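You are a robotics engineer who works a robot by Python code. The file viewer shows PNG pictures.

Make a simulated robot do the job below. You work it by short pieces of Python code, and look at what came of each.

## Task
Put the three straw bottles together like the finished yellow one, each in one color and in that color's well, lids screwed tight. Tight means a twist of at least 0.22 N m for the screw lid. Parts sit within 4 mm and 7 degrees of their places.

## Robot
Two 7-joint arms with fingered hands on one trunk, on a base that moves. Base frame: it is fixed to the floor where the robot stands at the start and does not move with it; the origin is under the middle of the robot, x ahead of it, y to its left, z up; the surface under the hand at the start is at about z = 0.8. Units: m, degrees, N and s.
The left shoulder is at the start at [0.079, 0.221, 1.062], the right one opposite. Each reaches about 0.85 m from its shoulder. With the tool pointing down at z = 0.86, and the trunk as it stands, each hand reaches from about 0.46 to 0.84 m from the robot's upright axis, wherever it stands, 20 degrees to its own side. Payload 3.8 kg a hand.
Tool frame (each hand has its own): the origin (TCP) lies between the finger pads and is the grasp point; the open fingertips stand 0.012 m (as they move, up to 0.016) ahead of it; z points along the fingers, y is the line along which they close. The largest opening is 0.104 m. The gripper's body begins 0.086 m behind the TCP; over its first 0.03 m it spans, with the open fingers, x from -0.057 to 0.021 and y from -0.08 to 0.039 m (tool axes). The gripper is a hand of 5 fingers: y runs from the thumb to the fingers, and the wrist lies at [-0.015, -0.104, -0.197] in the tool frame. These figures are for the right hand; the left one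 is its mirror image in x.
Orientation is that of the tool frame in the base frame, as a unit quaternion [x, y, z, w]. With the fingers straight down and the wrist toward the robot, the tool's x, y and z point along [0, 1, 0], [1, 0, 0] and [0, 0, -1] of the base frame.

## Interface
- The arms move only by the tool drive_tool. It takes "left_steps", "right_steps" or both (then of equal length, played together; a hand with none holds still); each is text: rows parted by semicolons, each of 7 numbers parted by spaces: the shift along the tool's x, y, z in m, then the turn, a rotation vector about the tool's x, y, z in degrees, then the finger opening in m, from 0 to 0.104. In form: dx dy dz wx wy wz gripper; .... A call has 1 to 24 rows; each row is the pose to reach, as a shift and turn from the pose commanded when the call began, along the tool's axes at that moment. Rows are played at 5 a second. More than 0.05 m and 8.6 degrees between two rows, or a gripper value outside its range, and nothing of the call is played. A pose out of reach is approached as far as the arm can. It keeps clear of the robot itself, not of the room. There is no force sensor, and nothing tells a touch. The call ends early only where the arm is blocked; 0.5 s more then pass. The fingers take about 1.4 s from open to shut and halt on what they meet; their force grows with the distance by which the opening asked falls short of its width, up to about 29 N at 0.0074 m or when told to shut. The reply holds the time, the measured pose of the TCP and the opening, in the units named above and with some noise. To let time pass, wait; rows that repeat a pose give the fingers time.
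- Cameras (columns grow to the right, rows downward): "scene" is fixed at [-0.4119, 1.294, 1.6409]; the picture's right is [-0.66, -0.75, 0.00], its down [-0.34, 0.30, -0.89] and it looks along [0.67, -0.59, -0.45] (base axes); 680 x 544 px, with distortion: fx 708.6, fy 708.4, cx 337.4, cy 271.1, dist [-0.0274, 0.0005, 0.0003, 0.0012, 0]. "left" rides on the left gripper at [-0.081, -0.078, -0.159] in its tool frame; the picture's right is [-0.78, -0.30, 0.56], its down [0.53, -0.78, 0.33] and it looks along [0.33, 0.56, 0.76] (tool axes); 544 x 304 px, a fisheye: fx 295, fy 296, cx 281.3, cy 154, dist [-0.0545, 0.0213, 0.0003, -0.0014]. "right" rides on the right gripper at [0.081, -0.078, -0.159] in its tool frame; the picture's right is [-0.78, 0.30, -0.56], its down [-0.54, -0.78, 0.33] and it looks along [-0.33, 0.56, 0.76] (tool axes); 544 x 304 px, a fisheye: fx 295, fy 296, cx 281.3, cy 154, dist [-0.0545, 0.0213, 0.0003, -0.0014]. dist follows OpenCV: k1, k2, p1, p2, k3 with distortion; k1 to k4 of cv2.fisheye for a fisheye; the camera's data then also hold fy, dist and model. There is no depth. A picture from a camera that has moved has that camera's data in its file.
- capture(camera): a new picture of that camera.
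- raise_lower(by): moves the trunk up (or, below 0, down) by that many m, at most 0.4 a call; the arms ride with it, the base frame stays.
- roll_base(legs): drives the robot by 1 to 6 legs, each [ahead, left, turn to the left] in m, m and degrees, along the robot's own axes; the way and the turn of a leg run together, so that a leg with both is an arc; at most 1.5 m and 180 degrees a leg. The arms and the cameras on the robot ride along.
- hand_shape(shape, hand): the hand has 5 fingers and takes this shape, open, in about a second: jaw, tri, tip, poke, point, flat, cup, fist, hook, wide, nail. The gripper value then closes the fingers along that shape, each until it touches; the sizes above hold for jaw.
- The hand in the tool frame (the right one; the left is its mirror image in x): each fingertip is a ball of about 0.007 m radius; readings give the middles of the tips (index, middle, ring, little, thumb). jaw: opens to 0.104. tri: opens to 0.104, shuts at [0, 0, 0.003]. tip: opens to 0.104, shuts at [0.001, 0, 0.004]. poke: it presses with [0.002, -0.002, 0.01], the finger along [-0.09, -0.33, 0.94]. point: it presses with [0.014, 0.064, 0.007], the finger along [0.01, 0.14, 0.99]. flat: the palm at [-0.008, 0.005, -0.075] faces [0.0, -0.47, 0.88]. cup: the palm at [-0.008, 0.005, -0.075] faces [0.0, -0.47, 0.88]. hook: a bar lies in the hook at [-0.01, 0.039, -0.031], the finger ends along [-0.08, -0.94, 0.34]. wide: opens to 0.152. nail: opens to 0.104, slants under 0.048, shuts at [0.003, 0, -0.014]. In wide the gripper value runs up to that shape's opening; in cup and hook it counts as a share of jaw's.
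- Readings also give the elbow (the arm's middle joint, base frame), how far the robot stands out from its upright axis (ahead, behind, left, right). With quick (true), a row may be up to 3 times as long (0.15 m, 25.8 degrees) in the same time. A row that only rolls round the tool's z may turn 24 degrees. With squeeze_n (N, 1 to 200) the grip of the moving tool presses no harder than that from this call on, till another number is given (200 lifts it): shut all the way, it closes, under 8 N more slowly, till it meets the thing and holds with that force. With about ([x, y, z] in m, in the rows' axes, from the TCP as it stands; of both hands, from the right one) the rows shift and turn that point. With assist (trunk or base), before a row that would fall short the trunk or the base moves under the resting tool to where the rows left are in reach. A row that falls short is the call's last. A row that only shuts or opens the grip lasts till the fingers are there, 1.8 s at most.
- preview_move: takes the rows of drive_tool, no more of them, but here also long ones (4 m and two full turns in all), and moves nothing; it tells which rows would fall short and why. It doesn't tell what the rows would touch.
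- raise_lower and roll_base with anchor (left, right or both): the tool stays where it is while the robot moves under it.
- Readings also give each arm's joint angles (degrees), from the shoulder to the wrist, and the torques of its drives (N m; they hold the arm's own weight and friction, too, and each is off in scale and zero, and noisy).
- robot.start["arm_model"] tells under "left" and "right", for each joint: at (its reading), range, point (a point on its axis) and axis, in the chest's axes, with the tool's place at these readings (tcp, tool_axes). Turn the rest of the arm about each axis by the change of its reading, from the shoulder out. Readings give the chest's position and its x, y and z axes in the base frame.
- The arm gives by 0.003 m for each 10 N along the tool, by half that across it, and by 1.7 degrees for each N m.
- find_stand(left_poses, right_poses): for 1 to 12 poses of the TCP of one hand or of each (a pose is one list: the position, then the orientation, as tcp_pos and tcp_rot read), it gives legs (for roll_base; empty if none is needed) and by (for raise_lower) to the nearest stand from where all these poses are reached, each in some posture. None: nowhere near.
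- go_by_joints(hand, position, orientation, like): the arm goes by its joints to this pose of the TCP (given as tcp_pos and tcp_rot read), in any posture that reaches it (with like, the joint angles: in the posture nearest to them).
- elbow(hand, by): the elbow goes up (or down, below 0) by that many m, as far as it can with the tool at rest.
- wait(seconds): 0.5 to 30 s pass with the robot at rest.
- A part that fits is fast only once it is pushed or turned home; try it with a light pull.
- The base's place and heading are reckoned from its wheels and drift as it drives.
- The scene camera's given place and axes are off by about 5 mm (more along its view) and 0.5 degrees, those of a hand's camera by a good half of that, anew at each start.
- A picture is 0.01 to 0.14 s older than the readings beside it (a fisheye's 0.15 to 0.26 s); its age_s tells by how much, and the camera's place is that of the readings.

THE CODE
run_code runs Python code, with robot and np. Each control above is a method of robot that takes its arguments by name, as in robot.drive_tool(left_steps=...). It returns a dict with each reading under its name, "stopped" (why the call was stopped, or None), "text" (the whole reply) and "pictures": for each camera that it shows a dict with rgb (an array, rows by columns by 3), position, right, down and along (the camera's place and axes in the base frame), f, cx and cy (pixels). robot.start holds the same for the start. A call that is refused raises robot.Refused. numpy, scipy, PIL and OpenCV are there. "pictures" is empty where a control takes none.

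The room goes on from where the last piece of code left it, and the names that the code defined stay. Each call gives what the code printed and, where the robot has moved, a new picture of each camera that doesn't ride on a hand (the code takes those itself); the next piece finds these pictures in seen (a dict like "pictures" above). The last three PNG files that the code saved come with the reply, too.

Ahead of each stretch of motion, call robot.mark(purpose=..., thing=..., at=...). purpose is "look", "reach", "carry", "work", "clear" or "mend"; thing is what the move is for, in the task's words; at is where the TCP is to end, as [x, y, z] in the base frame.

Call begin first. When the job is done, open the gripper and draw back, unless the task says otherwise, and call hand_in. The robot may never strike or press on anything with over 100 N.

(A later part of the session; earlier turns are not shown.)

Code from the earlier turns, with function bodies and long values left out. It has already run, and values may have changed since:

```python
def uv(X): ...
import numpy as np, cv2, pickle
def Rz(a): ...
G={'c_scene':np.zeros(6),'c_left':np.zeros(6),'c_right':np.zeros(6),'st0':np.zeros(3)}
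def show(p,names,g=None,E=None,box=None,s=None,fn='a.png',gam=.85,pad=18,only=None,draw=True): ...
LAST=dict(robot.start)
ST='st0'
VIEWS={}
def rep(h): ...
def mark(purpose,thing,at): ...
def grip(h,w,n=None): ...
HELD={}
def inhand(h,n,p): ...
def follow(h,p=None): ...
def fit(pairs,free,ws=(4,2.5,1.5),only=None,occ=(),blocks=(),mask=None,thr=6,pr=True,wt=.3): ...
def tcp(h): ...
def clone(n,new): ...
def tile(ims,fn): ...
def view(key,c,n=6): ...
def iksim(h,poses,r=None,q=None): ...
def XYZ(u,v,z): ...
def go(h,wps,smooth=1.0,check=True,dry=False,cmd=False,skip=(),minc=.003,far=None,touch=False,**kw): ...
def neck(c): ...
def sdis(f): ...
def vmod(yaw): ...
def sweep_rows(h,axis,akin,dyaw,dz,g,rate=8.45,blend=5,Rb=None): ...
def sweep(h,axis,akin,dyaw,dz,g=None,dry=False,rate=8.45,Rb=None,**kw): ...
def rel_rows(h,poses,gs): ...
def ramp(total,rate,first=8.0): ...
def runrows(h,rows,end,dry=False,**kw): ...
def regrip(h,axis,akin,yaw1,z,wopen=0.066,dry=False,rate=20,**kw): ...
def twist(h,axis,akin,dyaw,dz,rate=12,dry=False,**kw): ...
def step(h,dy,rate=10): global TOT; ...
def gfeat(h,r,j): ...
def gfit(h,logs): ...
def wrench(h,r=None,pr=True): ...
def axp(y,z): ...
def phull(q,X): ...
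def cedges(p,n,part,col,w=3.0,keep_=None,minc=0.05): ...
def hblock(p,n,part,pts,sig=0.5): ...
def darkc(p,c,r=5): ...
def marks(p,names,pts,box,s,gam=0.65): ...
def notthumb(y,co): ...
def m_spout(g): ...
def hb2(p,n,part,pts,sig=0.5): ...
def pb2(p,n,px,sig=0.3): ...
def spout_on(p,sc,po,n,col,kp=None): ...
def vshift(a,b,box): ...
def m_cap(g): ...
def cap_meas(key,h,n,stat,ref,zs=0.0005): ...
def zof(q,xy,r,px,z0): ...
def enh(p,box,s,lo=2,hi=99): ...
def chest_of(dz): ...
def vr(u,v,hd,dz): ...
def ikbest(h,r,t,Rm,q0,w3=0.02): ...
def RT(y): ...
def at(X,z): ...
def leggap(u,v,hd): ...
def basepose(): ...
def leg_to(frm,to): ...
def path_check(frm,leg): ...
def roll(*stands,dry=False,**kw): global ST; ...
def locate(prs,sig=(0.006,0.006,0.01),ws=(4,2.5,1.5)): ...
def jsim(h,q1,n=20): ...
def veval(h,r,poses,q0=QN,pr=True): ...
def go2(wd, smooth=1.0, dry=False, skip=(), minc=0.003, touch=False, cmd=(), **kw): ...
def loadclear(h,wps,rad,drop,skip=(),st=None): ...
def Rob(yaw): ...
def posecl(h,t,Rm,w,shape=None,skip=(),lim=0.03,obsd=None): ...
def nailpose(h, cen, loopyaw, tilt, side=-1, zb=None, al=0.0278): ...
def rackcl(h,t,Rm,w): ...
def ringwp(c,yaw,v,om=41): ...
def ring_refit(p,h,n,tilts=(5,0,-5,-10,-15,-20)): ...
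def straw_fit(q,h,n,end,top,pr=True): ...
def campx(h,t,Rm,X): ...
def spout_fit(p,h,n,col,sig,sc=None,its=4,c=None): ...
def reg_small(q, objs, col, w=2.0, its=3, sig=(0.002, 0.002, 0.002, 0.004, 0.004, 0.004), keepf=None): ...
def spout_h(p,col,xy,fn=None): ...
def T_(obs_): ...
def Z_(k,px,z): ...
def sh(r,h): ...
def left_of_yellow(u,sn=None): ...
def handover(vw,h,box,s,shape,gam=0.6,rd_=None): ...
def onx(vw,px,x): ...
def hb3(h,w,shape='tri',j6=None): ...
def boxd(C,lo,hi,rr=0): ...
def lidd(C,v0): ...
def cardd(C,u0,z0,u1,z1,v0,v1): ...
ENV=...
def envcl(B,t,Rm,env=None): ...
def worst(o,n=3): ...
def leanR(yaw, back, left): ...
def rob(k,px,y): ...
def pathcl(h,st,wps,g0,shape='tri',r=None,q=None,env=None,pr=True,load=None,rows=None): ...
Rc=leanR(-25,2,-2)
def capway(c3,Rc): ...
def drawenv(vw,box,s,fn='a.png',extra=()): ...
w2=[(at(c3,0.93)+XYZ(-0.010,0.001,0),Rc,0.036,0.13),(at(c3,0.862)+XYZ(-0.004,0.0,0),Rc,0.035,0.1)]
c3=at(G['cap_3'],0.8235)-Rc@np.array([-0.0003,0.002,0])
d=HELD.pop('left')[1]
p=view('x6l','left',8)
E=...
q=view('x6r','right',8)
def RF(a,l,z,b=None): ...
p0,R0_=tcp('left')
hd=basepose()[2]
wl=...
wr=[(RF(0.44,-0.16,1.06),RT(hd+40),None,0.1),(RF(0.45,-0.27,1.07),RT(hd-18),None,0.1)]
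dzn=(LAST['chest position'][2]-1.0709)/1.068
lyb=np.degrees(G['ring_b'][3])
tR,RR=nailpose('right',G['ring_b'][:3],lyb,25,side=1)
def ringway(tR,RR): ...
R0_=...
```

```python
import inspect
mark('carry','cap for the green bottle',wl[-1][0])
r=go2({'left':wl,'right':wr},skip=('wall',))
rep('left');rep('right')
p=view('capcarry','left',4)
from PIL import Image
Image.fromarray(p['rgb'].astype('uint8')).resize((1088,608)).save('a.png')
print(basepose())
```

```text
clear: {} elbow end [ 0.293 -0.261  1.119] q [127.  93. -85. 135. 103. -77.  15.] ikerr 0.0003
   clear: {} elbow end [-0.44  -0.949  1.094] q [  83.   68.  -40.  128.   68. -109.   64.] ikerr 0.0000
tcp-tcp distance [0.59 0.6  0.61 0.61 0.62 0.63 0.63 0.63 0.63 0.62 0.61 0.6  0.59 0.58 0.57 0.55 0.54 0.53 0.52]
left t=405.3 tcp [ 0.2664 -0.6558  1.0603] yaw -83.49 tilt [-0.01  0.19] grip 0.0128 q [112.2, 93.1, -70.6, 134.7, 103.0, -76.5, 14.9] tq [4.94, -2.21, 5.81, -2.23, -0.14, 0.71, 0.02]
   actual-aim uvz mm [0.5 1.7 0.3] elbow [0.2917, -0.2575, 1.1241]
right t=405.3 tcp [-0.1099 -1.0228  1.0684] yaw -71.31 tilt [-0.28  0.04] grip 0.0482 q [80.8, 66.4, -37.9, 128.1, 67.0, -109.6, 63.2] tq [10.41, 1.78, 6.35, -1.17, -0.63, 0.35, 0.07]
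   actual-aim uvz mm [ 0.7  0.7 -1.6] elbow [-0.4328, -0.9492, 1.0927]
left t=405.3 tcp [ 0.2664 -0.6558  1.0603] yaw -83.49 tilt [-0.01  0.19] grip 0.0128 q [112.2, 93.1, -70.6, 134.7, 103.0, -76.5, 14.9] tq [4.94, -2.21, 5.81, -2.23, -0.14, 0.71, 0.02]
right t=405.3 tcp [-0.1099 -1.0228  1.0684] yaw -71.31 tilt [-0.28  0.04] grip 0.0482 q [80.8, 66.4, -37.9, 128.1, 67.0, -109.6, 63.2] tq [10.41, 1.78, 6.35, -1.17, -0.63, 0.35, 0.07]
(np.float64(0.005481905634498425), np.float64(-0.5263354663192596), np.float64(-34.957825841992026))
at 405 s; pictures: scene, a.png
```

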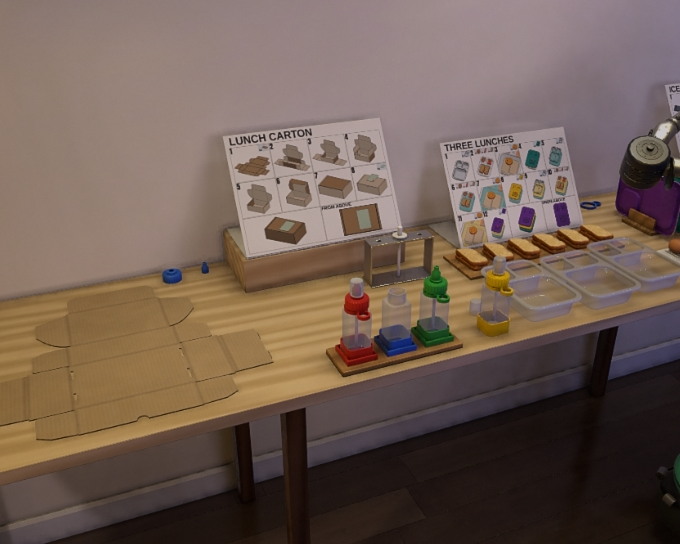

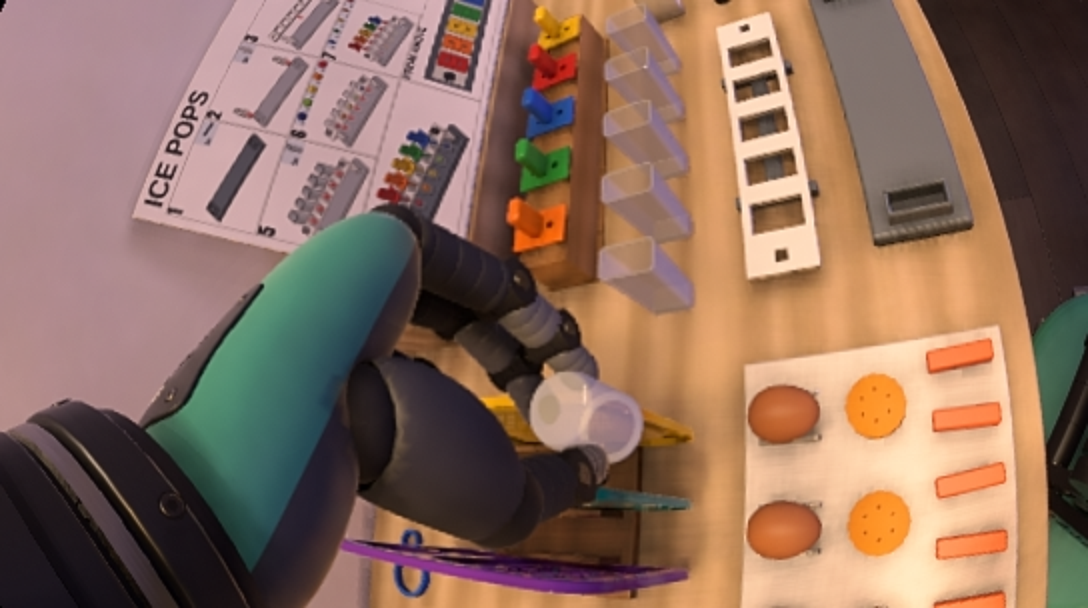

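```python
for f in [cap_meas,follow,inhand,view,roll,ringway,nailpose,ring_refit,vr,veval]:
    print('==',f.__name__); print(sdis(f))
```

```text
== cap_meas
view LOAD_FAST_LOAD_FAST:key, h call2 ->p view #'s' key op+ #'scene' call2 STORE_FAST_LOAD_FAST:sc, p .pop|self #'hm' #None call2 POP_TOP: follow LOAD_FAST_LOAD_FAST:h, p call2 POP_TOP: vfit LOAD_FAST_LOAD_FAST:p, stat n BUILD_LIST:1 #0 BUILD_LIST:0 #(0.0008, 0.0008, 0.0005, 0.001, 0.001, 0.001) LIST_EXTEND:1 BUILD_TUPLE:2 #('occ', 'vs') CALL_KW:4 POP_TOP: follow LOAD_FAST_LOAD_FAST:h, p call2 POP_TOP: fit LOAD_FAST_LOAD_FAST:p, n BUILD_LIST:1 BUILD_TUPLE:2 BUILD_LIST:1 n #None #0.002 #0.002 zs #0 #0.03 #0.03 BUILD_LIST:6 BUILD_TUPLE:2 BUILD_MAP:1 #(3, 2, 1.2) #0.1 #3 #'cap' #'out' #'bore' BUILD_LIST:2 BUILD_MAP:1 #('ws', 'wt', 'thr', 'only') CALL_KW:6 ->E inhand LOAD_FAST_LOAD_FAST:h, n p call3 POP_TOP: print #'off' G n [] #None #3 BINARY_SLICE: G ref [] #None #3 BINARY_SLICE: op- #1000 op* .round|self #1 call1 call2 POP_TOP: pj cor sc call1 G n [] #None #None #3 BUILD_SLICE:2 BUILD_TUPLE:2 [] call2 #0 [] .round|self call0 .astype|self int call1 ->cs show LOAD_FAST_LOAD_FAST:p, n ref BUILD_LIST:2 E #(245, 170, 345, 255) #7 #'a.png' #0.7 #('E', 'box', 's', 'fn', 'gam') CALL_KW:7 ->a show p BUILD_LIST:0 #(245, 170, 345, 255) #7 #'a.png' #False #0.7 #('box', 's', 'fn', 'draw', 'gam') CALL_KW:7 ->b show LOAD_FAST_LOAD_FAST:sc, n BUILD_LIST:1 cs #0 [] #18 op- cs #1 [] #28 op- cs #0 [] #18 op+ cs #1 [] #22 op+ BUILD_TUPLE:4 #12 #'a.png' #('box', 's', 'fn') CALL_KW:5 ->c tile LOAD_FAST_LOAD_FAST:a, b c BUILD_LIST:3 #'a.png' call2 POP_TOP: p RETURN_VALUE:
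== follow
p POP_JUMP_IF_NONE:to L1 toolw p call1 JUMP_FORWARD:to L2 tcp h call1 UNPACK_SEQUENCE:2 STORE_FAST_STORE_FAST:t, Rm HELD h [] UNPACK_SEQUENCE:3 STORE_FAST_STORE_FAST:n, a ->B setT LOAD_FAST_LOAD_FAST:n, t LOAD_FAST_LOAD_FAST:Rm, a op@ op+ LOAD_FAST_LOAD_FAST:Rm, B op@ call3 POP_TOP: RETURN_CONST:None
== inhand
toolw p call1 UNPACK_SEQUENCE:2 STORE_FAST_STORE_FAST:t, Rm opose G n [] call1 UNPACK_SEQUENCE:2 STORE_FAST_STORE_FAST:Ro, to LOAD_FAST_LOAD_FAST:n, Rm .T LOAD_FAST_LOAD_FAST:to, t op- op@ Rm .T Ro op@ BUILD_TUPLE:3 HELD h STORE_SUBSCR: print #'in hand' n HELD h [] #1 [] #'yaw' np .degrees|self np .arctan2|self HELD h [] #2 [] #(0, 0) [] HELD h [] #2 [] #(1, 0) [] call2 call1 .round|self #2 call1 #'axis' np .degrees|self HELD h [] #2 [] #None #2 BUILD_SLICE:2 #2 BUILD_TUPLE:2 [] call1 .round|self #2 call1 call7 POP_TOP: RETURN_CONST:None
== view
_view LOAD_FAST_LOAD_FAST:key, c n call3 ->p c #'scene' COMPARE_OP:bool(!=) POP_JUMP_IF_FALSE:to L1 handmask p call1 POP_TOP: p RETURN_VALUE:
== roll
np .array|self basepose call0 call1 ->cur BUILD_LIST:0 ->legs stands GET_ITER: FOR_ITER:to L2 ->s leg_to LOAD_FAST_LOAD_FAST:cur, s call2 ->l print #'leg' np .round|self l #3 call2 #'gaps (legs, table edge)' path_check LOAD_FAST_LOAD_FAST:cur, l call2 call4 POP_TOP: legs .append|self l call1 POP_TOP: np .array|self s float call2 ->cur JUMP_BACKWARD:to L1 END_FOR: POP_TOP: dry TO_BOOL: POP_JUMP_IF_FALSE:to L3 RETURN_CONST:None keep robot .roll_base #() #'legs' legs BUILD_MAP:1 kw DICT_MERGE:1 CALL_FUNCTION_EX:1 call1 ->r NST #0 COPY:2 COPY:2 [] #1 op+= SWAP:3 SWAP:2 STORE_SUBSCR: #'st%d' NST #0 [] op% ->new stT ST G call2 UNPACK_SEQUENCE:2 STORE_FAST_STORE_FAST:A, t np .array|self LAST #'robot x, y, heading' [] #None #2 BINARY_SLICE: float call2 ->c c STC new STORE_SUBSCR: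 np .r_ A np .r_ c #0 BUILD_TUPLE:2 [] op@ t op+ #None #2 BINARY_SLICE: c op- np .arctan2|self A #(1, 0) [] A #(0, 0) [] call2 BUILD_TUPLE:2 [] G new STORE_SUBSCR: new STORE_GLOBAL:ST KC .clear|self call0 POP_TOP: CMD .clear|self call0 POP_TOP: CUR .clear|self call0 POP_TOP: print #'now at' np .round|self basepose call0 #3 call2 #'clock' LAST #'clock' [] r .get|self #'stopped' call1 call5 POP_TOP: r RETURN_VALUE:
== ringway
tR XYZ #-0.04 #0.03 #0.2 call3 op+ RR #0.05 #0.2 BUILD_TUPLE:4 tR XYZ #-0.005 #0.008 #0.09 call3 op+ RR #0.042 #0.12 BUILD_TUPLE:4 tR XYZ #0 #0.002 #0.022 call3 op+ RR #0.04 #0.08 BUILD_TUPLE:4 BUILD_LIST:3 RETURN_VALUE:
== nailpose
np .array|self np .cos|self np .radians|self loopyaw call1 call1 np .sin|self np .radians|self loopyaw call1 call1 #0 BUILD_LIST:3 call1 ->d Rdown loopyaw #90 side op* op+ call1 STORE_FAST_LOAD_FAST:R0, zb POP_JUMP_IF_NOT_NONE:to L1 cen #2 [] JUMP_FORWARD:to L2 zb ->zb at np .array|self cen #None #3 BINARY_SLICE: call1 LOAD_FAST_LOAD_FAST:al, d op* op+ zb #0.0072 op- call2 ->t0 t0 np .array|self BUILD_LIST:0 #(0, 0, 0.013) LIST_EXTEND:1 call1 op+ ->piv rv np .cross|self BUILD_LIST:0 #(0, 0, 1) LIST_EXTEND:1 d UNARY_NEGATIVE: call2 np .radians|self tilt call1 op* call1 ->Q LOAD_FAST_LOAD_FAST:piv, Q LOAD_FAST_LOAD_FAST:t0, piv op- op@ op+ LOAD_FAST_LOAD_FAST:Q, R0 op@ BUILD_TUPLE:2 RETURN_VALUE:
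== ring_refit
toolw p call1 UNPACK_SEQUENCE:2 STORE_FAST_STORE_FAST:t, Rm h #'left' COMPARE_OP:bool(==) POP_JUMP_IF_FALSE:to L1 #-1 JUMP_FORWARD:to L2 #1 ->s #None ->best tilts GET_ITER: EXTENDED_ARG:1 FOR_ITER:to L7 ->a np .array|self s UNARY_NEGATIVE: #0 #0 BUILD_LIST:3 #0 s #0 BUILD_LIST:3 BUILD_LIST:0 #(0, 0, -1.0) LIST_EXTEND:1 BUILD_LIST:3 call1 .T ->B0 rv #0 np .radians|self a call1 s UNARY_NEGATIVE: op* #-1 op* #0 BUILD_LIST:3 call1 ->Q np .array|self s #0.0025 op* #-0.0012 #-0.0135 BUILD_LIST:3 call1 ->piv LOAD_FAST_LOAD_FAST:Q, B0 op@ STORE_FAST_LOAD_FAST:B, piv B np .array|self BUILD_LIST:0 #(-0.0255, 0, -0.007) LIST_EXTEND:1 call1 op@ op+ ->o setT LOAD_FAST_LOAD_FAST:n, t LOAD_FAST_LOAD_FAST:Rm, o op@ op+ LOAD_FAST_LOAD_FAST:Rm, B op@ call3 POP_TOP: fit LOAD_FAST_LOAD_FAST:p, n BUILD_LIST:1 BUILD_TUPLE:2 BUILD_LIST:1 n #None BUILD_LIST:0 #(0.004, 0.004, 0.003, 0.1, 0.15, 0.15) LIST_EXTEND:1 BUILD_TUPLE:2 BUILD_MAP:1 #(6, 4, 2.5, 1.5) #0.1 #False #('ws', 'wt', 'pr') CALL_KW:5 ->E #None ->npts len E call1 TO_BOOL: POP_JUMP_IF_FALSE:to L4 np .abs|self eres E G call2 call1 JUMP_FORWARD:to L5 np .array|self #9 BUILD_LIST:1 call1 ->r_ r_ #1.5 COMPARE_OP:< .sum|self call0 ->sc print a len r_ call1 sc np .median|self r_ call1 .round|self #2 call1 np .degrees|self G n [] #3 #None BINARY_SLICE: call1 .round|self #1 call1 call5 POP_TOP: best POP_JUMP_IF_NONE:to L6 sc best #0 [] COMPARE_OP:bool(>) POP_JUMP_IF_TRUE:to L6 EXTENDED_ARG:1 JUMP_BACKWARD:to L3 sc G n [] .copy|self call0 E BUILD_TUPLE:3 ->best EXTENDED_ARG:1 JUMP_BACKWARD:to L3 END_FOR: POP_TOP: best #1 [] G n STORE_SUBSCR: inhand LOAD_FAST_LOAD_FAST:h, n p call3 POP_TOP: best #2 [] RETURN_VALUE:
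== vr
chest_of dz call1 UNPACK_SEQUENCE:2 STORE_FAST_STORE_FAST:c, Cx Rz hd TY op+ call1 ->Rb XYZ LOAD_FAST_LOAD_FAST:u, v #0 call3 ->b w2b LOAD_FAST_LOAD_FAST:b, Rb c op@ op+ LOAD_FAST_LOAD_FAST:Rb, Cx .T op@ call2 UNPACK_SEQUENCE:2 STORE_FAST_STORE_FAST:c, Cm dict LAST call1 STORE_FAST_LOAD_FAST:r, c r #'chest position' STORE_SUBSCR: Cm .T r #'chest axes' STORE_SUBSCR: r RETURN_VALUE:
== veval
BUILD_LIST:0 ->out poses GET_ITER: FOR_ITER:to L5 UNPACK_SEQUENCE:3 STORE_FAST_STORE_FAST:nm, t ->Rm ikbest LOAD_FAST_LOAD_FAST:h, r LOAD_FAST_LOAD_FAST:t, Rm q0 call5 UNPACK_SEQUENCE:2 STORE_FAST_STORE_FAST:q, e out .append|self LOAD_FAST_LOAD_FAST:nm, q e BUILD_TUPLE:3 call1 POP_TOP: pr TO_BOOL: POP_JUMP_IF_TRUE:to L2 JUMP_BACKWARD:to L1 print #'  ' LOAD_FAST_LOAD_FAST:h, nm q .round|self #0 call1 .astype|self int call1 e #1.5 COMPARE_OP:bool(>) POP_JUMP_IF_FALSE:to L3 #'ERR %.0f' e op% JUMP_FORWARD:to L4 #'' call5 POP_TOP: JUMP_BACKWARD:to L1 END_FOR: POP_TOP: out RETURN_VALUE:
at 405 s; pictures: none, as the robot has not moved
```

```python
p=VIEWS['capcarry'] if 'capcarry' in VIEWS else p
p.pop('hm',None)
follow('left',p)
E=fit([(p,['cap_gh'])],{'cap_gh':(None,[0.002,0.002,0.001,0,0.04,0.04])},ws=(3,2,1.2),wt=0.1,thr=3,only={'cap':['out','bore']})
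inhand('left','cap_gh',p)
a=show(p,['cap_gh'],E=E,box=(245,170,345,255),s=7,fn='a.png',gam=0.7)
print(G['ring_b'],uv(G['ring_b'][:3]),lyb)
print([k for k in G.keys()])
print(ENV if len(str(ENV))<3000 else type(ENV))
roll((-0.035,-0.34,-5),(0.0,-0.15,25),dry=True)
roll((0.0,-0.15,25),dry=True)
```

```text
med res 0.161 n 151
cap_gh [ 0.2627 -0.6544  1.0371] [-39.84   3.06   2.26] moved [-0.4 -0.5  0.5] sd [0.33 0.29 0.67] [0.   0.64 0.71]
in hand cap_gh [-0.0035 -0.0017  0.0232] yaw 43.67 axis [1.91 3.1 ]
[ 0.6374 -0.6696  0.8002 -1.8093  0.      0.    ] [ 0.8169 -0.4328  0.8002] -103.66785709106128
['c_scene', 'c_left', 'c_right', 'st0', 'p_rFL', 'p_rFR', 'p_rNL', 'p_bFL', 'p_bFR', 'p_bNL', 'p_gFL', 'p_gFR', 'p_gNL', 'p_gNR', 'p_boardNR', 'p_lidR', 'p_spG', 'p_spR', 'p_ringR', 'p_loopR', 'p_cap1', 'p_cap2', 'p_yloop', 'p_ytop', 'p_s1', 'p_s2', 'p_s3', 'p_rackL', 'p_b1', 'p_b2', 'p_b3', 'p_box', 'b_scene', 'b_left', 'b_right', 'd_well', 'd_boot', 'd_lid', 'd_ring', 'd_spout', 'd_cap', 'd_bottle', 'd_straw', 'well_r', 'well_b', 'well_g', 'lid_r', 'spout_g', 'spout_r', 'ring_r', 'cap_1', 'cap_2', 'ring_g', 'boot_r', 'boot_g', 'boot_b', 'lid_g', 'lid_b', 'zt', 'zb', 'v_0left', 'v_0right', 'v_a1', 'v_a2', 'v_a3', 'v_a4', 'boot_gh', 'v_a5', 'v_r5', 'v_a6', 'v_a7', 'v_r7', 'boot_g2', 'v_b1', 'v_b2', 'boot_rh', 'v_b3', 'v_b4', 'bottle_1', 'v_b5', 'boot_r2', 'v_c1', 'v_c2', 'boot_bh', 'v_c3', 'v_c4', 'v_c5', 'straw_1', 'straw_2', 'straw_3', 'v_c6', 'boot_b2', 'v_d1', 'bottle_1x', 'v_d2', 'bottle_r', 'v_d3', 'v_rd3', 'bottle_t', 'v_d4', 'v_d5', 'v_d6', 'v_d7', 'v_e1', 'v_e2', 'ring_rh', 'v_e3', 'v_re3', 'bottle_rx', 'ring_rs', 'v_e4', 'v_e5', 'v_e6', 'ring_rs0', 'v_e7', 'v_e8', 'v_e9', 'ring_r2', 'v_f1', 'v_f2', 'v_f3', 'v_f4', 'v_f5', 'v_f6', 'v_rf6', 'v_f7', 'v_f7o', 'v_f8', 'v_f8o',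 'v_f9', 'ring_r3', 'v_g0', 'v_rg0', 'v_g1', 'v_rg1', 'v_g2', 'straw_rh', 'v_g3', 'v_rg3', 'v_g4', 'v_rg4', 'v_g5', 'straw_r', 'lid_y', 'spout_y', 'cap_y', 'ring_y', 'boot_y', 'bottle_y', 'v_h1', 'v_h2', 'lid_rh', 'v_h3', 'v_rh3', 'v_sh3', 'v_h4', 'v_oh4', 'v_h5', 'v_oh5', 'v_tmp', 'v_h6', 'v_h7', 'v_oh7', 'v_h8', 'v_oh8', 'boot_r3', 'bottle_r2', 'ring_r4', 'v_h9', 'v_h10', 'v_h11', 'v_h12', 'v_oh12', 'lid_r2', 'v_h13', 'v_i1', 'v_i2', 'spout_rh', 'v_i3', 'v_oi3', 'spout_r0', 'spout_g0', 'spout_g1', 'spout_g2', 'spout_g3', 'spout_r1', 'v_i4', 'v_oi4', 'v_i5', 'v_i6', 'lid_rx', 'v_i7', 'spout_r2', 'v_j1', 'v_j2', 'cap_rh', 'v_j3', 'v_j4', 'v_j5', 'v_j6', 'cap_r2', 'v_j7', 'bottle_2', 'bottle_3', 'spout_b', 'st1', 'v_k1', 'v_ok1', 'v_k2', 'v_k3', 'v_k4', 'bottle_gh', 'v_cl0', 'v_cr0', 'v_b3h', 'v_gh1', 'v_b3g', 'v_b3c', 'bottle_bh', 'st2', 'v_w1l', 'v_w1r', 'v_bb1', 'v_bb2', 'v_bb3', 'bottle_b', 'v_gb0', 'v_gb1', 'v_gb2', 'bottle_g', 'v_s3h', 'v_s3g', 'straw_gh', 'v_sg1', 'v_rg2', 'ring_gh', 'v_rg5', 'v_rg6', 'v_rg7', 'v_rg8', 'v_rg9', 'ring_g2', 'v_sg2', 'v_sg3', 'v_lg1', 'v_lg2', 'v_sg4', 'v_sg5', 'v_lg3', 'v_sg6', 'v_sg7', 'straw_g', 'v_lg4', 'v_lg5', 'lid_gh', 'v_sg8', 'v_lg6', 'v_lg7', 'v_lg7r', 'ring_g3', 'v_lg8', 'v_lg9', 'v_lg10', 'v_lg11', 'v_lg12', 'lid_g2', 'v_sp1', 'v_sp2', 'v_sp3', 'spout_gh', 'v_sp4', 'lid_g3', 'straw_g3', 'v_sp4r', 'v_sp5', 'v_sp5r', 'v_sp6', 'v_sp6r', 'v_sp7', 'v_sp7r', 'lid_rt', 'spout_rt', 'lid_gt', 'spout_gt', 'st3', 'v_x1l', 'v_x1r', 'cap_3', 'ring_b', 'v_x2l', 'v_x2r', 'v_x3l', 'v_x3r', 'v_x4l', 'v_x4r', 'v_x5l', 'v_x6l', 'cap_gh', 'v_x6r', 'v_capcarry']
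{'purple': <function <lambda> at 0x7f5a787e8ea0>, 'teal': <function <lambda> at 0x7f5a71b96340>, 'yellow': <function <lambda> at 0x7f5a71b967a0>, 'wall': <function <lambda> at 0x7f5a71b95e40>, 'card3': <function <lambda> at 0x7f5a71b95260>, 'card3foot': <function <lambda> at 0x7f5a71b96ca0>, 'icebox': <function <lambda> at 0x7f5a71b974c0>, 'icecard': <function <lambda> at 0x7f5a71b95300>, 'sandw': <function <lambda> at 0x7f5a71b97d80>, 'moulds': <function <lambda> at 0x7f5a71b97100>}
leg [-0.103  0.163 29.958] gaps (legs, table edge) [0.072 0.033]
leg [ 0.068  0.183 30.   ] gaps (legs, table edge) [0.155 0.043]
leg [-0.04   0.392 59.958] gaps (legs, table edge) [0.072 0.006]
at 405 s; pictures: a.png
```

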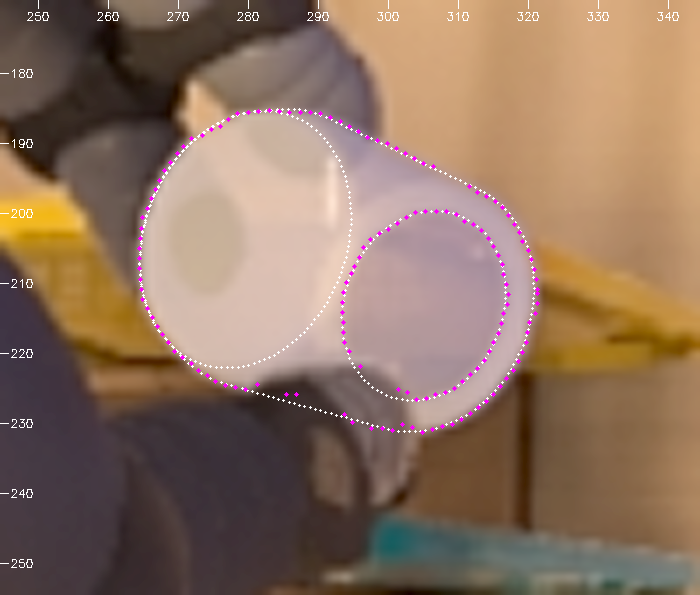

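```python
tR,RR=nailpose('right',G['ring_b'][:3],lyb,25,side=1)
mark('reach','blue ring',tR)
r=roll((-0.035,-0.34,-5),(0.0,-0.15,25))
rep('left');rep('right')
pr_=view('y1r','right',4); pl_=view('y1l','left',4)
tile([Image.fromarray(x['rgb'].astype('uint8')).resize((1088,608)) for x in (pr_,pl_)],'a.png') if False else None
im=Image.new('RGB',(1088,1216)); im.paste(Image.fromarray(pr_['rgb'].astype('uint8')).resize((1088,608)),(0,0)); im.paste(Image.fromarray(pl_['rgb'].astype('uint8')).resize((1088,608)),(0,608)); im.save('a.png')
```

```text
leg [-0.103  0.163 29.958] gaps (legs, table edge) [0.072 0.033]
leg [ 0.068  0.183 30.   ] gaps (legs, table edge) [0.155 0.043]
now at [ 0.003 -0.15  24.442] clock 409.2 None
left t=409.2 tcp [0.3046 0.1485 1.0611] yaw -24.40 tilt [-0.28  0.07] grip 0.013 q [112.1, 93.0, -70.6, 134.6, 103.1, -76.5, 15.0] tq [5.43, -2.21, 5.71, -2.07, -0.21, 0.72, 0.03]
right t=409.2 tcp [ 0.4264 -0.3614  1.0696] yaw -12.15 tilt [-0.14  0.06] grip 0.0482 q [80.6, 66.6, -37.7, 128.2, 67.2, -109.3, 63.3] tq [10.37, 2.02, 6.49, -1.46, -0.57, 0.48, 0.06]
at 409 s; pictures: scene, a.png
```

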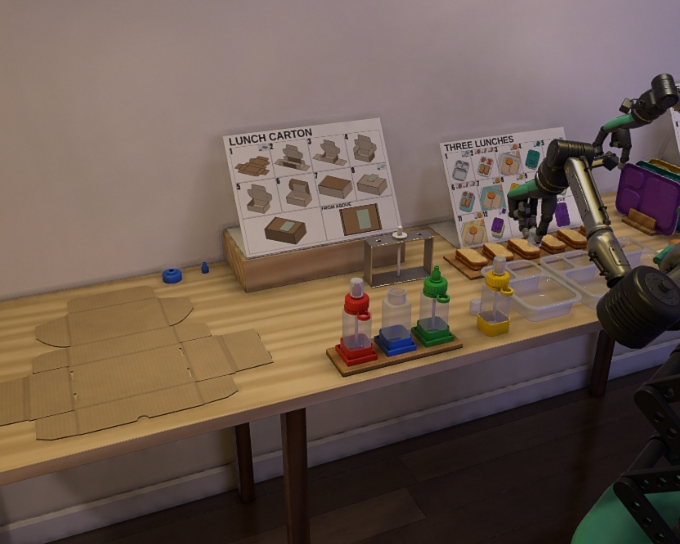

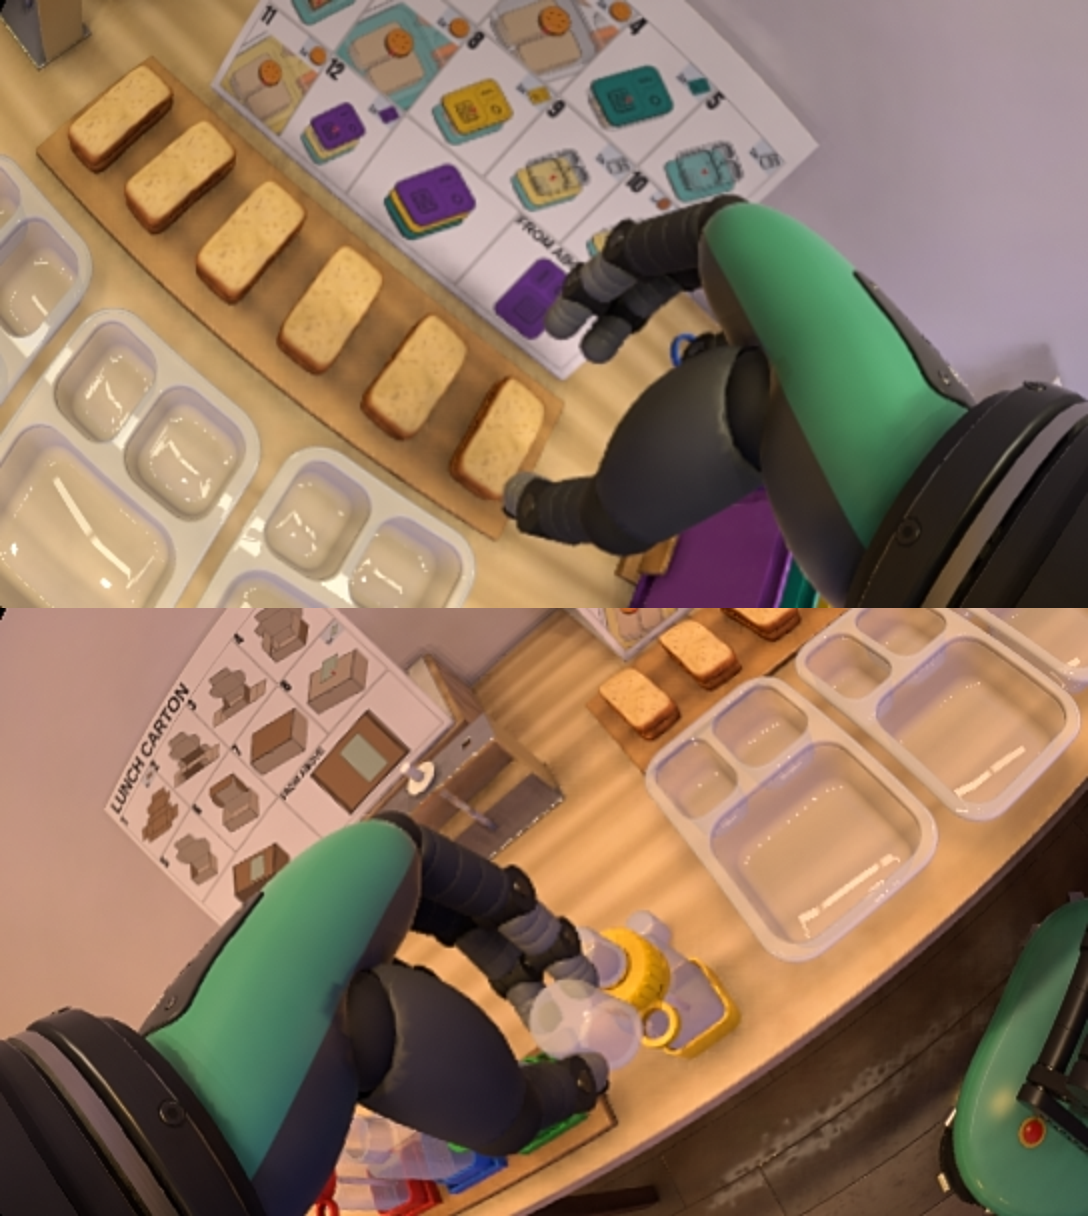

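```python
for f in [drawenv,locate,pathcl,envcl,hb3]:
    print('==',f.__name__); print(sdis(f))
for k,f in ENV.items(): print(k,sdis(f))
print(ST,G[ST],G['st3'])
drawenv(pr_,(0,0,544,304),2.5,'a.png')
```

```text
<) POP_JUMP_IF_FALSE:to L11 #0.025 JUMP_FORWARD:to L12 L11::0.04 L12::3 LIST_APPEND:2 JUMP_BACKWARD:to L10 L13::END_FOR POP_TOP: L14::2 ->f_ #'forearm' Rm .T pt #4 [] pt #3 [] op+ #2 op/ t op- op@ #0.045 BUILD_TUPLE:3 #'elbow' Rm .T pt #3 [] t op- op@ #0.072 BUILD_TUPLE:3 BUILD_LIST:2 op+ op+= ->B envcl B t Rm env call4 .items|self call0 GET_ITER: L15::to L17 UNPACK_SEQUENCE:2 ->k ->v k res CONTAINS_OP:1 POP_JUMP_IF_TRUE:to L16 v #0 [] res k [] #0 [] COMPARE_OP:bool(<) POP_JUMP_IF_TRUE:to L16 JUMP_BACKWARD:to L15 L16::v #0 [] v #1 [] i BUILD_TUPLE:3 res k STORE_SUBSCR: JUMP_BACKWARD:to L15 L17::END_FOR POP_TOP: EXTENDED_ARG:1 JUMP_BACKWARD:to L7 L18::END_FOR POP_TOP: max #<code object <genexpr> at 0x7f5a78789a30, file "code274", line 11> MAKE_FUNCTION: sim GET_ITER: call0 call1 ->e pr TO_BOOL: POP_JUMP_IF_FALSE:to L23 print #'  ' len rows call1 #'rows' sorted res .items|self call0 GET_ITER: LOAD_FAST_AND_CLEAR:k LOAD_FAST_AND_CLEAR:v SWAP:3 L19::0 SWAP:2 GET_ITER: L20::to L21 UNPACK_SEQUENCE:2 ->k ->v v #0 [] k v #1 [] v #2 [] BUILD_TUPLE:4 LIST_APPEND:2 JUMP_BACKWARD:to L20 L21::END_FOR POP_TOP: L22::3 ->v ->k call1 #None #4 BINARY_SLICE: #'q' sim #-1 [] #0 [] .round|self #0 call1 #'elbow' uv sim #-1 [] #1 [] #3 [] A .T op@ tt op+ call1 .round|self #3 call1 #'ikerr %.4f' e op% call9 POP_TOP: L23::min #<code object <genexpr> at 0x7f5a7878a630, file "code274", line 13> MAKE_FUNCTION: res .values|self call0 GET_ITER: call0 call1 e sim BUILD_TUPLE:3 RETURN_VALUE: L24::2 POP_TOP: SWAP:2 ->x RERAISE:0 L25::2 POP_TOP: SWAP:2 ->f_ RERAISE:0 L26::2 POP_TOP: SWAP:3 ->v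 ->k RERAISE:0 RETURN_GENERATOR: POP_TOP: .0 GET_ITER: FOR_ITER:to L3 STORE_FAST_LOAD_FAST:s, s #2 [] YIELD_VALUE:0 POP_TOP: JUMP_BACKWARD:to L2 END_FOR: POP_TOP: RETURN_CONST:None CALL_INTRINSIC_1:INTRINSIC_STOPITERATION_ERROR RERAISE:1 RETURN_GENERATOR: POP_TOP: .0 GET_ITER: FOR_ITER:to L3 STORE_FAST_LOAD_FAST:v, v #0 [] YIELD_VALUE:0 POP_TOP: JUMP_BACKWARD:to L2 END_FOR: POP_TOP: RETURN_CONST:None CALL_INTRINSIC_1:INTRINSIC_STOPITERATION_ERROR RERAISE:1
== envcl
np .array|self B GET_ITER: LOAD_FAST_AND_CLEAR:b SWAP:2 BUILD_LIST:0 SWAP:2 GET_ITER: FOR_ITER:to L3 ->b uv LOAD_FAST_LOAD_FAST:t, Rm b #1 [] op@ op+ call1 LIST_APPEND:2 JUMP_BACKWARD:to L2 END_FOR: POP_TOP: SWAP:2 ->b call1 ->C np .array|self B GET_ITER: LOAD_FAST_AND_CLEAR:b SWAP:2 BUILD_LIST:0 SWAP:2 GET_ITER: FOR_ITER:to L7 STORE_FAST_LOAD_FAST:b, b #2 [] LIST_APPEND:2 JUMP_BACKWARD:to L6 END_FOR: POP_TOP: SWAP:2 ->b call1 ->rad BUILD_MAP:0 ->out env COPY:1 TO_BOOL: POP_JUMP_IF_TRUE:to L9 POP_TOP: ENV .items|self call0 GET_ITER: L10::to L11 UNPACK_SEQUENCE:2 STORE_FAST_STORE_FAST:k, f f C call1 rad op- STORE_FAST_LOAD_FAST:d, d .argmin|self call0 ->j round LOAD_FAST_LOAD_FAST:d, j [] #1000.0 op* call1 LOAD_FAST_LOAD_FAST:B, j [] #0 [] BUILD_TUPLE:2 LOAD_FAST_LOAD_FAST:out, k STORE_SUBSCR: JUMP_BACKWARD:to L10 L11::END_FOR POP_TOP: out RETURN_VALUE: L12::2 POP_TOP: SWAP:2 ->b RERAISE:0 L13::2 POP_TOP: SWAP:2 ->b RERAISE:0
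== hb3
MAKE_CELL:shape MAKE_CELL:B MAKE_CELL:a MAKE_CELL:s MAKE_CELL:seg h #'left' COMPARE_OP:bool(==) POP_JUMP_IF_FALSE:to L1 #1 JUMP_FORWARD:to L2 #-1 STORE_DEREF:s BUILD_LIST:0 STORE_DEREF:B #(4,) B s BUILD_TUPLE:2 #<code object seg at 0x7f5a71ba4e30, file "code271", line 3> MAKE_FUNCTION: SET_FUNCTION_ATTRIBUTE:closure SET_FUNCTION_ATTRIBUTE:defaults STORE_DEREF:seg w #2 op/ STORE_DEREF:a #(0,) a seg shape BUILD_TUPLE:3 #<code object fing at 0x7f5a71f20b70, file "code271", line 6> MAKE_FUNCTION: SET_FUNCTION_ATTRIBUTE:closure SET_FUNCTION_ATTRIBUTE:defaults ->fing #(-0.037, 0.032) seg BUILD_TUPLE:1 #<code object curl at 0x7f5a71f1e3f0, file "code271", line 10> MAKE_FUNCTION: SET_FUNCTION_ATTRIBUTE:closure SET_FUNCTION_ATTRIBUTE:defaults ->curl fing #-0.009 #-0.011 call2 POP_TOP: shape #'nail' COMPARE_OP:bool(==) POP_JUMP_IF_FALSE:to L3 curl #0.009 #-0.03 call2 POP_TOP: JUMP_FORWARD:to L4 fing #0.009 #0.008 #0.002 call3 POP_TOP: curl #0.027 #-0.034 call2 POP_TOP: curl #0.044 #-0.043 #0.029 call3 POP_TOP: shape #'nail' COMPARE_OP:bool(==) POP_JUMP_IF_FALSE:to L5 seg #'thumb' #0 a UNARY_NEGATIVE: #0.008 op- #-0.014 BUILD_TUPLE:3 #0 a UNARY_NEGATIVE: #0.028 op- #-0.025 BUILD_TUPLE:3 #0.008 #0.01 #3 call6 POP_TOP: seg #'thumb' #0 a UNARY_NEGATIVE: #0.028 op- #-0.025 BUILD_TUPLE:3 #(0, -0.05, -0.06) #0.01 #0.014 call5 POP_TOP: JUMP_FORWARD:to L6 seg #'thumb' #0 a UNARY_NEGATIVE: #0.008 op- #0.003 BUILD_TUPLE:3 #0 a UNARY_NEGATIVE: #0.018 op- #-0.016 BUILD_TUPLE:3 #0.008 #0.01 #3 call6 POP_TOP: seg #'thumb' #0 a UNARY_NEGATIVE: #0.018 op- #-0.016 BUILD_TUPLE:3 #(0, -0.045, -0.06) #0.01 #0.014 call5 POP_TOP: seg #'thumb' #(0, -0.045, -0.06) #(0.002, -0.04, -0.095) #0.014 #0.019 #3 call6 POP_TOP: #(-0.006, 0.018, 0.041) GET_ITER: FOR_ITER:to L8 ->x seg #'palm' x #0.022 #-0.088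 BUILD_TUPLE:3 #0.015 x #0.018 op- #0.6 op* op+ #-0.045 #-0.122 BUILD_TUPLE:3 #0.015 #0.019 call5 POP_TOP: JUMP_BACKWARD:to L7 END_FOR: POP_TOP: seg #'neck' #(0.015, -0.058, -0.133) #(0.015, -0.083, -0.168) #0.031 #0.033 #3 call6 POP_TOP: j6 POP_JUMP_IF_NOT_NONE:to L9 np .array|self BUILD_LIST:0 #(1.0, 0, 0) LIST_EXTEND:1 call1 JUMP_FORWARD:to L10 j6 s #1 #1 BUILD_LIST:3 op* L10::ax seg #'wrist' np .array|self BUILD_LIST:0 #(0.015, -0.104, -0.197) LIST_EXTEND:1 call1 #0.022 ax op* op- np .array|self BUILD_LIST:0 #(0.015, -0.104, -0.197) LIST_EXTEND:1 call1 #0.022 ax op* op+ #0.027 #0.027 #3 call6 POP_TOP: seg #'cam' #(-0.01, -0.084, -0.163) #(-0.075, -0.083, -0.166) #0.008 #0.008 call5 POP_TOP: B .append|self #'cam' np .array|self #-0.088 s op* #-0.084 #-0.167 BUILD_LIST:3 call1 #0.019 BUILD_TUPLE:3 call1 POP_TOP: B RETURN_VALUE: COPY_FREE_VARS:2 np .linspace|self #0 #1 k call3 GET_ITER: FOR_ITER:to L2 ->f B .append|self n np .array|self a call1 #1 f op- op* np .array|self b call1 f op* op+ s #1 #1 BUILD_LIST:3 op* ra #1 f op- op* LOAD_FAST_LOAD_FAST:rb, f op* op+ BUILD_TUPLE:3 call1 POP_TOP: JUMP_BACKWARD:to L1 END_FOR: POP_TOP: RETURN_CONST:None COPY_FREE_VARS:3 shape #'nail' COMPARE_OP:bool(==) POP_JUMP_IF_FALSE:to L1 x #0.2 op* a #0.007 op+ #-0.014 BUILD_TUPLE:3 x #0.6 op* a #0.021 op+ #-0.025 BUILD_TUPLE:3 x #0.8 a op* #0.028 op+ #-0.047 BUILD_TUPLE:3 x2 #0.028 #-0.08 BUILD_TUPLE:3 BUILD_LIST:4 ->P_ JUMP_FORWARD:to L2 x a #0.007 op+ #0.004 BUILD_TUPLE:3 x a #0.019 op+ dy op+ #-0.01 BUILD_TUPLE:3 x #0.8 a op* #0.029 op+ dy op+ #-0.034 BUILD_TUPLE:3 x2 #0.028 #-0.078 BUILD_TUPLE:3 BUILD_LIST:4 ->P_ zip zip P_ #None #-1 BINARY_SLICE: P_ #1 #None BINARY_SLICE: call2 BUILD_LIST:0 #((0.007, 0.0085), (0.0085, 0.0095), (0.0095, 0.011)) LIST_EXTEND:1 call2 GET_ITER: FOR_ITER:to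 L4 UNPACK_SEQUENCE:2 UNPACK_SEQUENCE:2 STORE_FAST_STORE_FAST:p0_, p1_ UNPACK_SEQUENCE:2 STORE_FAST_STORE_FAST:r0, r1 seg #'finger' LOAD_FAST_LOAD_FAST:p0_, p1_ LOAD_FAST_LOAD_FAST:r0, r1 #3 call6 POP_TOP: JUMP_BACKWARD:to L3 END_FOR: POP_TOP: RETURN_CONST:None COPY_FREE_VARS:1 seg #'curl' LOAD_FAST_LOAD_FAST:x, y z BUILD_TUPLE:3 x #0.027 #-0.08 BUILD_TUPLE:3 #0.009 #0.011 call5 POP_TOP: seg #'curl' LOAD_FAST_LOAD_FAST:x, y z BUILD_TUPLE:3 x #0.002 op- #0.006 z #0.002 op- BUILD_TUPLE:3 #0.009 #0.008 #3 call6 POP_TOP: seg #'curl' x #0.002 op- #0.006 z #0.002 op- BUILD_TUPLE:3 x #0.003 op- #-0.007 z #0.019 op- BUILD_TUPLE:3 #0.008 #0.007 #2 call6 POP_TOP: RETURN_CONST:None
purple lidd C #-0.467 call2 RETURN_VALUE:
teal lidd C #-0.517 call2 RETURN_VALUE:
yellow lidd C #-0.567 call2 RETURN_VALUE:
wall WALL #0 [] C #None #None BUILD_SLICE:2 #0 BUILD_TUPLE:2 [] op- RETURN_VALUE:
card3 cardd C #0.696 #0.8 #0.846 #1.065 #-0.312 #0.12 call7 RETURN_VALUE:
card3foot boxd C #(0.7, -0.312, 0.79) #(0.89, 0.12, 0.805) call3 RETURN_VALUE:
icebox boxd C #(0.695, -1.1, 0.79) #(0.895, -0.676, 0.892) call3 RETURN_VALUE:
icecard cardd C #0.697 #0.892 #0.85 #1.157 #-1.1 #-0.686 call7 RETURN_VALUE:
sandw boxd C #(0.52, -0.32, 0.79) #(0.69, 0.2, 0.85) call3 RETURN_VALUE:
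moulds boxd C #(0.52, -1.1, 0.79) #(0.69, -0.68, 0.91) call3 RETURN_VALUE:
st4 [-0.0022  0.0056  0.006 ] [-0.0001  0.0049  0.006 ]
at 409 s; pictures: a.png
```

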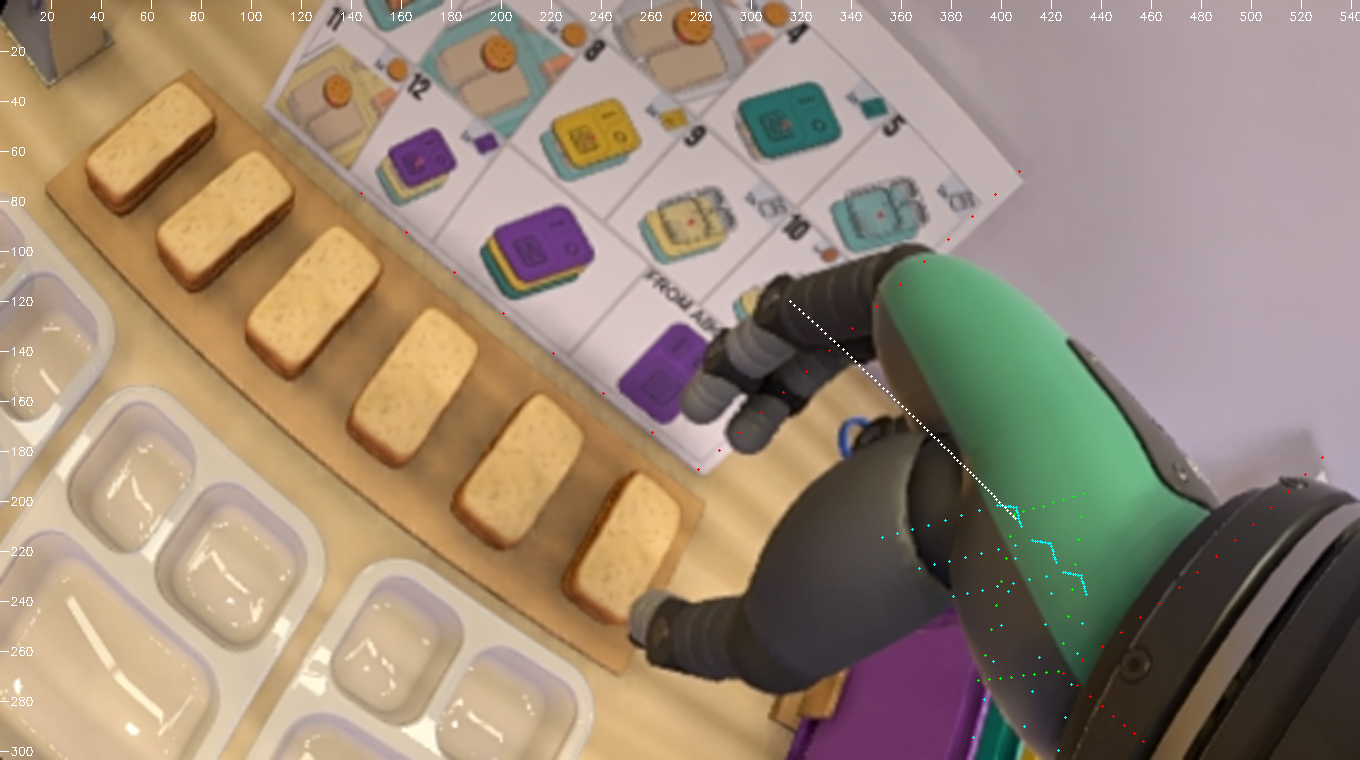

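```python
print(sdis(iksim)); print(sdis(ikbest))
print(LAST.keys())
print(uv(tcp('right')[0]), LAST['right elbow'] if 'right elbow' in LAST else None)
```

```text
r COPY:1 TO_BOOL: POP_JUMP_IF_TRUE:to L1 POP_TOP: LAST ->r np .array|self q POP_JUMP_IF_NOT_NONE:to L2 LOAD_FAST_LOAD_FAST:r, h #'_joint angles' op+ [] JUMP_FORWARD:to L3 q float call2 ->q BUILD_LIST:0 ->out np .array|self AM h [] #'range' [] call1 ->lim fkb LOAD_FAST_LOAD_FAST:h, r LOAD_FAST_LOAD_FAST:r, h #'_joint angles' op+ [] call3 #None #2 BINARY_SLICE: UNPACK_SEQUENCE:2 STORE_FAST_STORE_FAST:p0, R0 poses GET_ITER: EXTENDED_ARG:1 FOR_ITER:to L9 UNPACK_SEQUENCE:2 STORE_FAST_STORE_FAST:t, Rm w2b LOAD_FAST_LOAD_FAST:t, Rm call2 UNPACK_SEQUENCE:2 STORE_FAST_STORE_FAST:t, Rm range #12 call1 GET_ITER: EXTENDED_ARG:1 FOR_ITER:to L7 ->it fkb LOAD_FAST_LOAD_FAST:h, r q call3 UNPACK_SEQUENCE:4 STORE_FAST_STORE_FAST:p, Rq STORE_FAST_STORE_FAST:ax, pt np .r_ LOAD_FAST_LOAD_FAST:t, p op- R .from_matrix|self LOAD_FAST_LOAD_FAST:Rm, Rq .T op@ call1 .as_rotvec|self call0 BUILD_TUPLE:2 [] ->e np .linalg .norm|self e call1 #0.0005 COMPARE_OP:bool(<) POP_JUMP_IF_FALSE:to L6 POP_TOP: EXTENDED_ARG:1 JUMP_FORWARD:to L8 np .vstack|self np .cross|self LOAD_FAST_LOAD_FAST:ax, p pt op- call2 .T ax .T BUILD_LIST:2 call1 ->J np .array|self BUILD_LIST:0 #(1, 1, 0.5, 1, 1.5, 1.5, 1.5) LIST_EXTEND:1 call1 ->W W J W op* .T np .linalg .solve|self J W op* J W op* .T op@ #0.0002 np .eye|self #6 call1 op* op+ e call2 op@ op* ->d np .clip|self q np .degrees|self d min #1 #0.3 abs d call1 .max|self call0 op/ call2 op* call1 op+ lim #None #None BUILD_SLICE:2 #0 BUILD_TUPLE:2 [] lim #None #None BUILD_SLICE:2 #1 BUILD_TUPLE:2 [] call3 ->q EXTENDED_ARG:1 JUMP_BACKWARD:to L5 END_FOR: POP_TOP: out .append|self q .copy|self call0 LOAD_FAST_CHECK:pt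 np .linalg .norm|self LOAD_FAST_CHECK:e #None #3 BINARY_SLICE: call1 BUILD_TUPLE:3 call1 POP_TOP: EXTENDED_ARG:1 JUMP_BACKWARD:to L4 END_FOR: POP_TOP: out RETURN_VALUE:
MAKE_CELL:h MAKE_CELL:r MAKE_CELL:q0 MAKE_CELL:w3 MAKE_CELL:Rb MAKE_CELL:tb w2b np .array|self t float call2 Rm call2 UNPACK_SEQUENCE:2 STORE_DEREF:tb STORE_DEREF:Rb np .array|self q0 float call2 STORE_DEREF:q0 Rb h q0 r tb w3 BUILD_TUPLE:6 #<code object f at 0x55f36ac16f10, file "code161", line 12> MAKE_FUNCTION: SET_FUNCTION_ATTRIBUTE:closure ->f least_squares f np .clip|self q0 LIM #None #None BUILD_SLICE:2 #0 BUILD_TUPLE:2 [] #1 op+ LIM #None #None BUILD_SLICE:2 #1 BUILD_TUPLE:2 [] #1 op- call3 LIM #None #None BUILD_SLICE:2 #0 BUILD_TUPLE:2 [] LIM #None #None BUILD_SLICE:2 #1 BUILD_TUPLE:2 [] BUILD_TUPLE:2 #10 #40 #('bounds', 'x_scale', 'max_nfev') CALL_KW:5 ->s s .x np .linalg .norm|self s .fun #None #6 BINARY_SLICE: call1 BUILD_TUPLE:2 RETURN_VALUE: COPY_FREE_VARS:6 fkb h r q call3 UNPACK_SEQUENCE:4 STORE_FAST_STORE_FAST:p_, Rq POP_TOP: ->_ np .maximum|self #0 np .maximum|self q LIM #None #None BUILD_SLICE:2 #1 BUILD_TUPLE:2 [] #8 op- op- LIM #None #None BUILD_SLICE:2 #0 BUILD_TUPLE:2 [] #8 op+ q op- call2 call2 ->m np .r_ p_ tb op- #1000 op* np .degrees|self R .from_matrix|self Rq Rb .T op@ call1 .as_rotvec|self call0 call1 #3 op* w3 q #2 [] q0 #2 [] op- op* #0.003 q q0 op- op* #0.1 m op* BUILD_TUPLE:5 [] RETURN_VALUE:
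dict_keys(['stopped', 'text', 'clock', 'left_tcp_pos', 'left_tcp_rot', 'left_grip_width', 'left_shape', 'left_fingertips', 'left_joint angles', 'left_joint torques', 'left_elbow', 'right_tcp_pos', 'right_tcp_rot', 'right_grip_width', 'right_shape', 'right_fingertips', 'right_joint angles', 'right_joint torques', 'right_elbow', 'trunk travel left (down, up)', 'robot x, y, heading', 'stands out', 'chest position', 'chest axes', 'pictures', 'arm_model', "left joints allow a turn about the tool's z of", 'stopped in leg 1', "right joints allow a turn about the tool's z of"])
[ 0.5191 -0.2074  1.0696] None
at 409 s; pictures: none, as the robot has not moved
```

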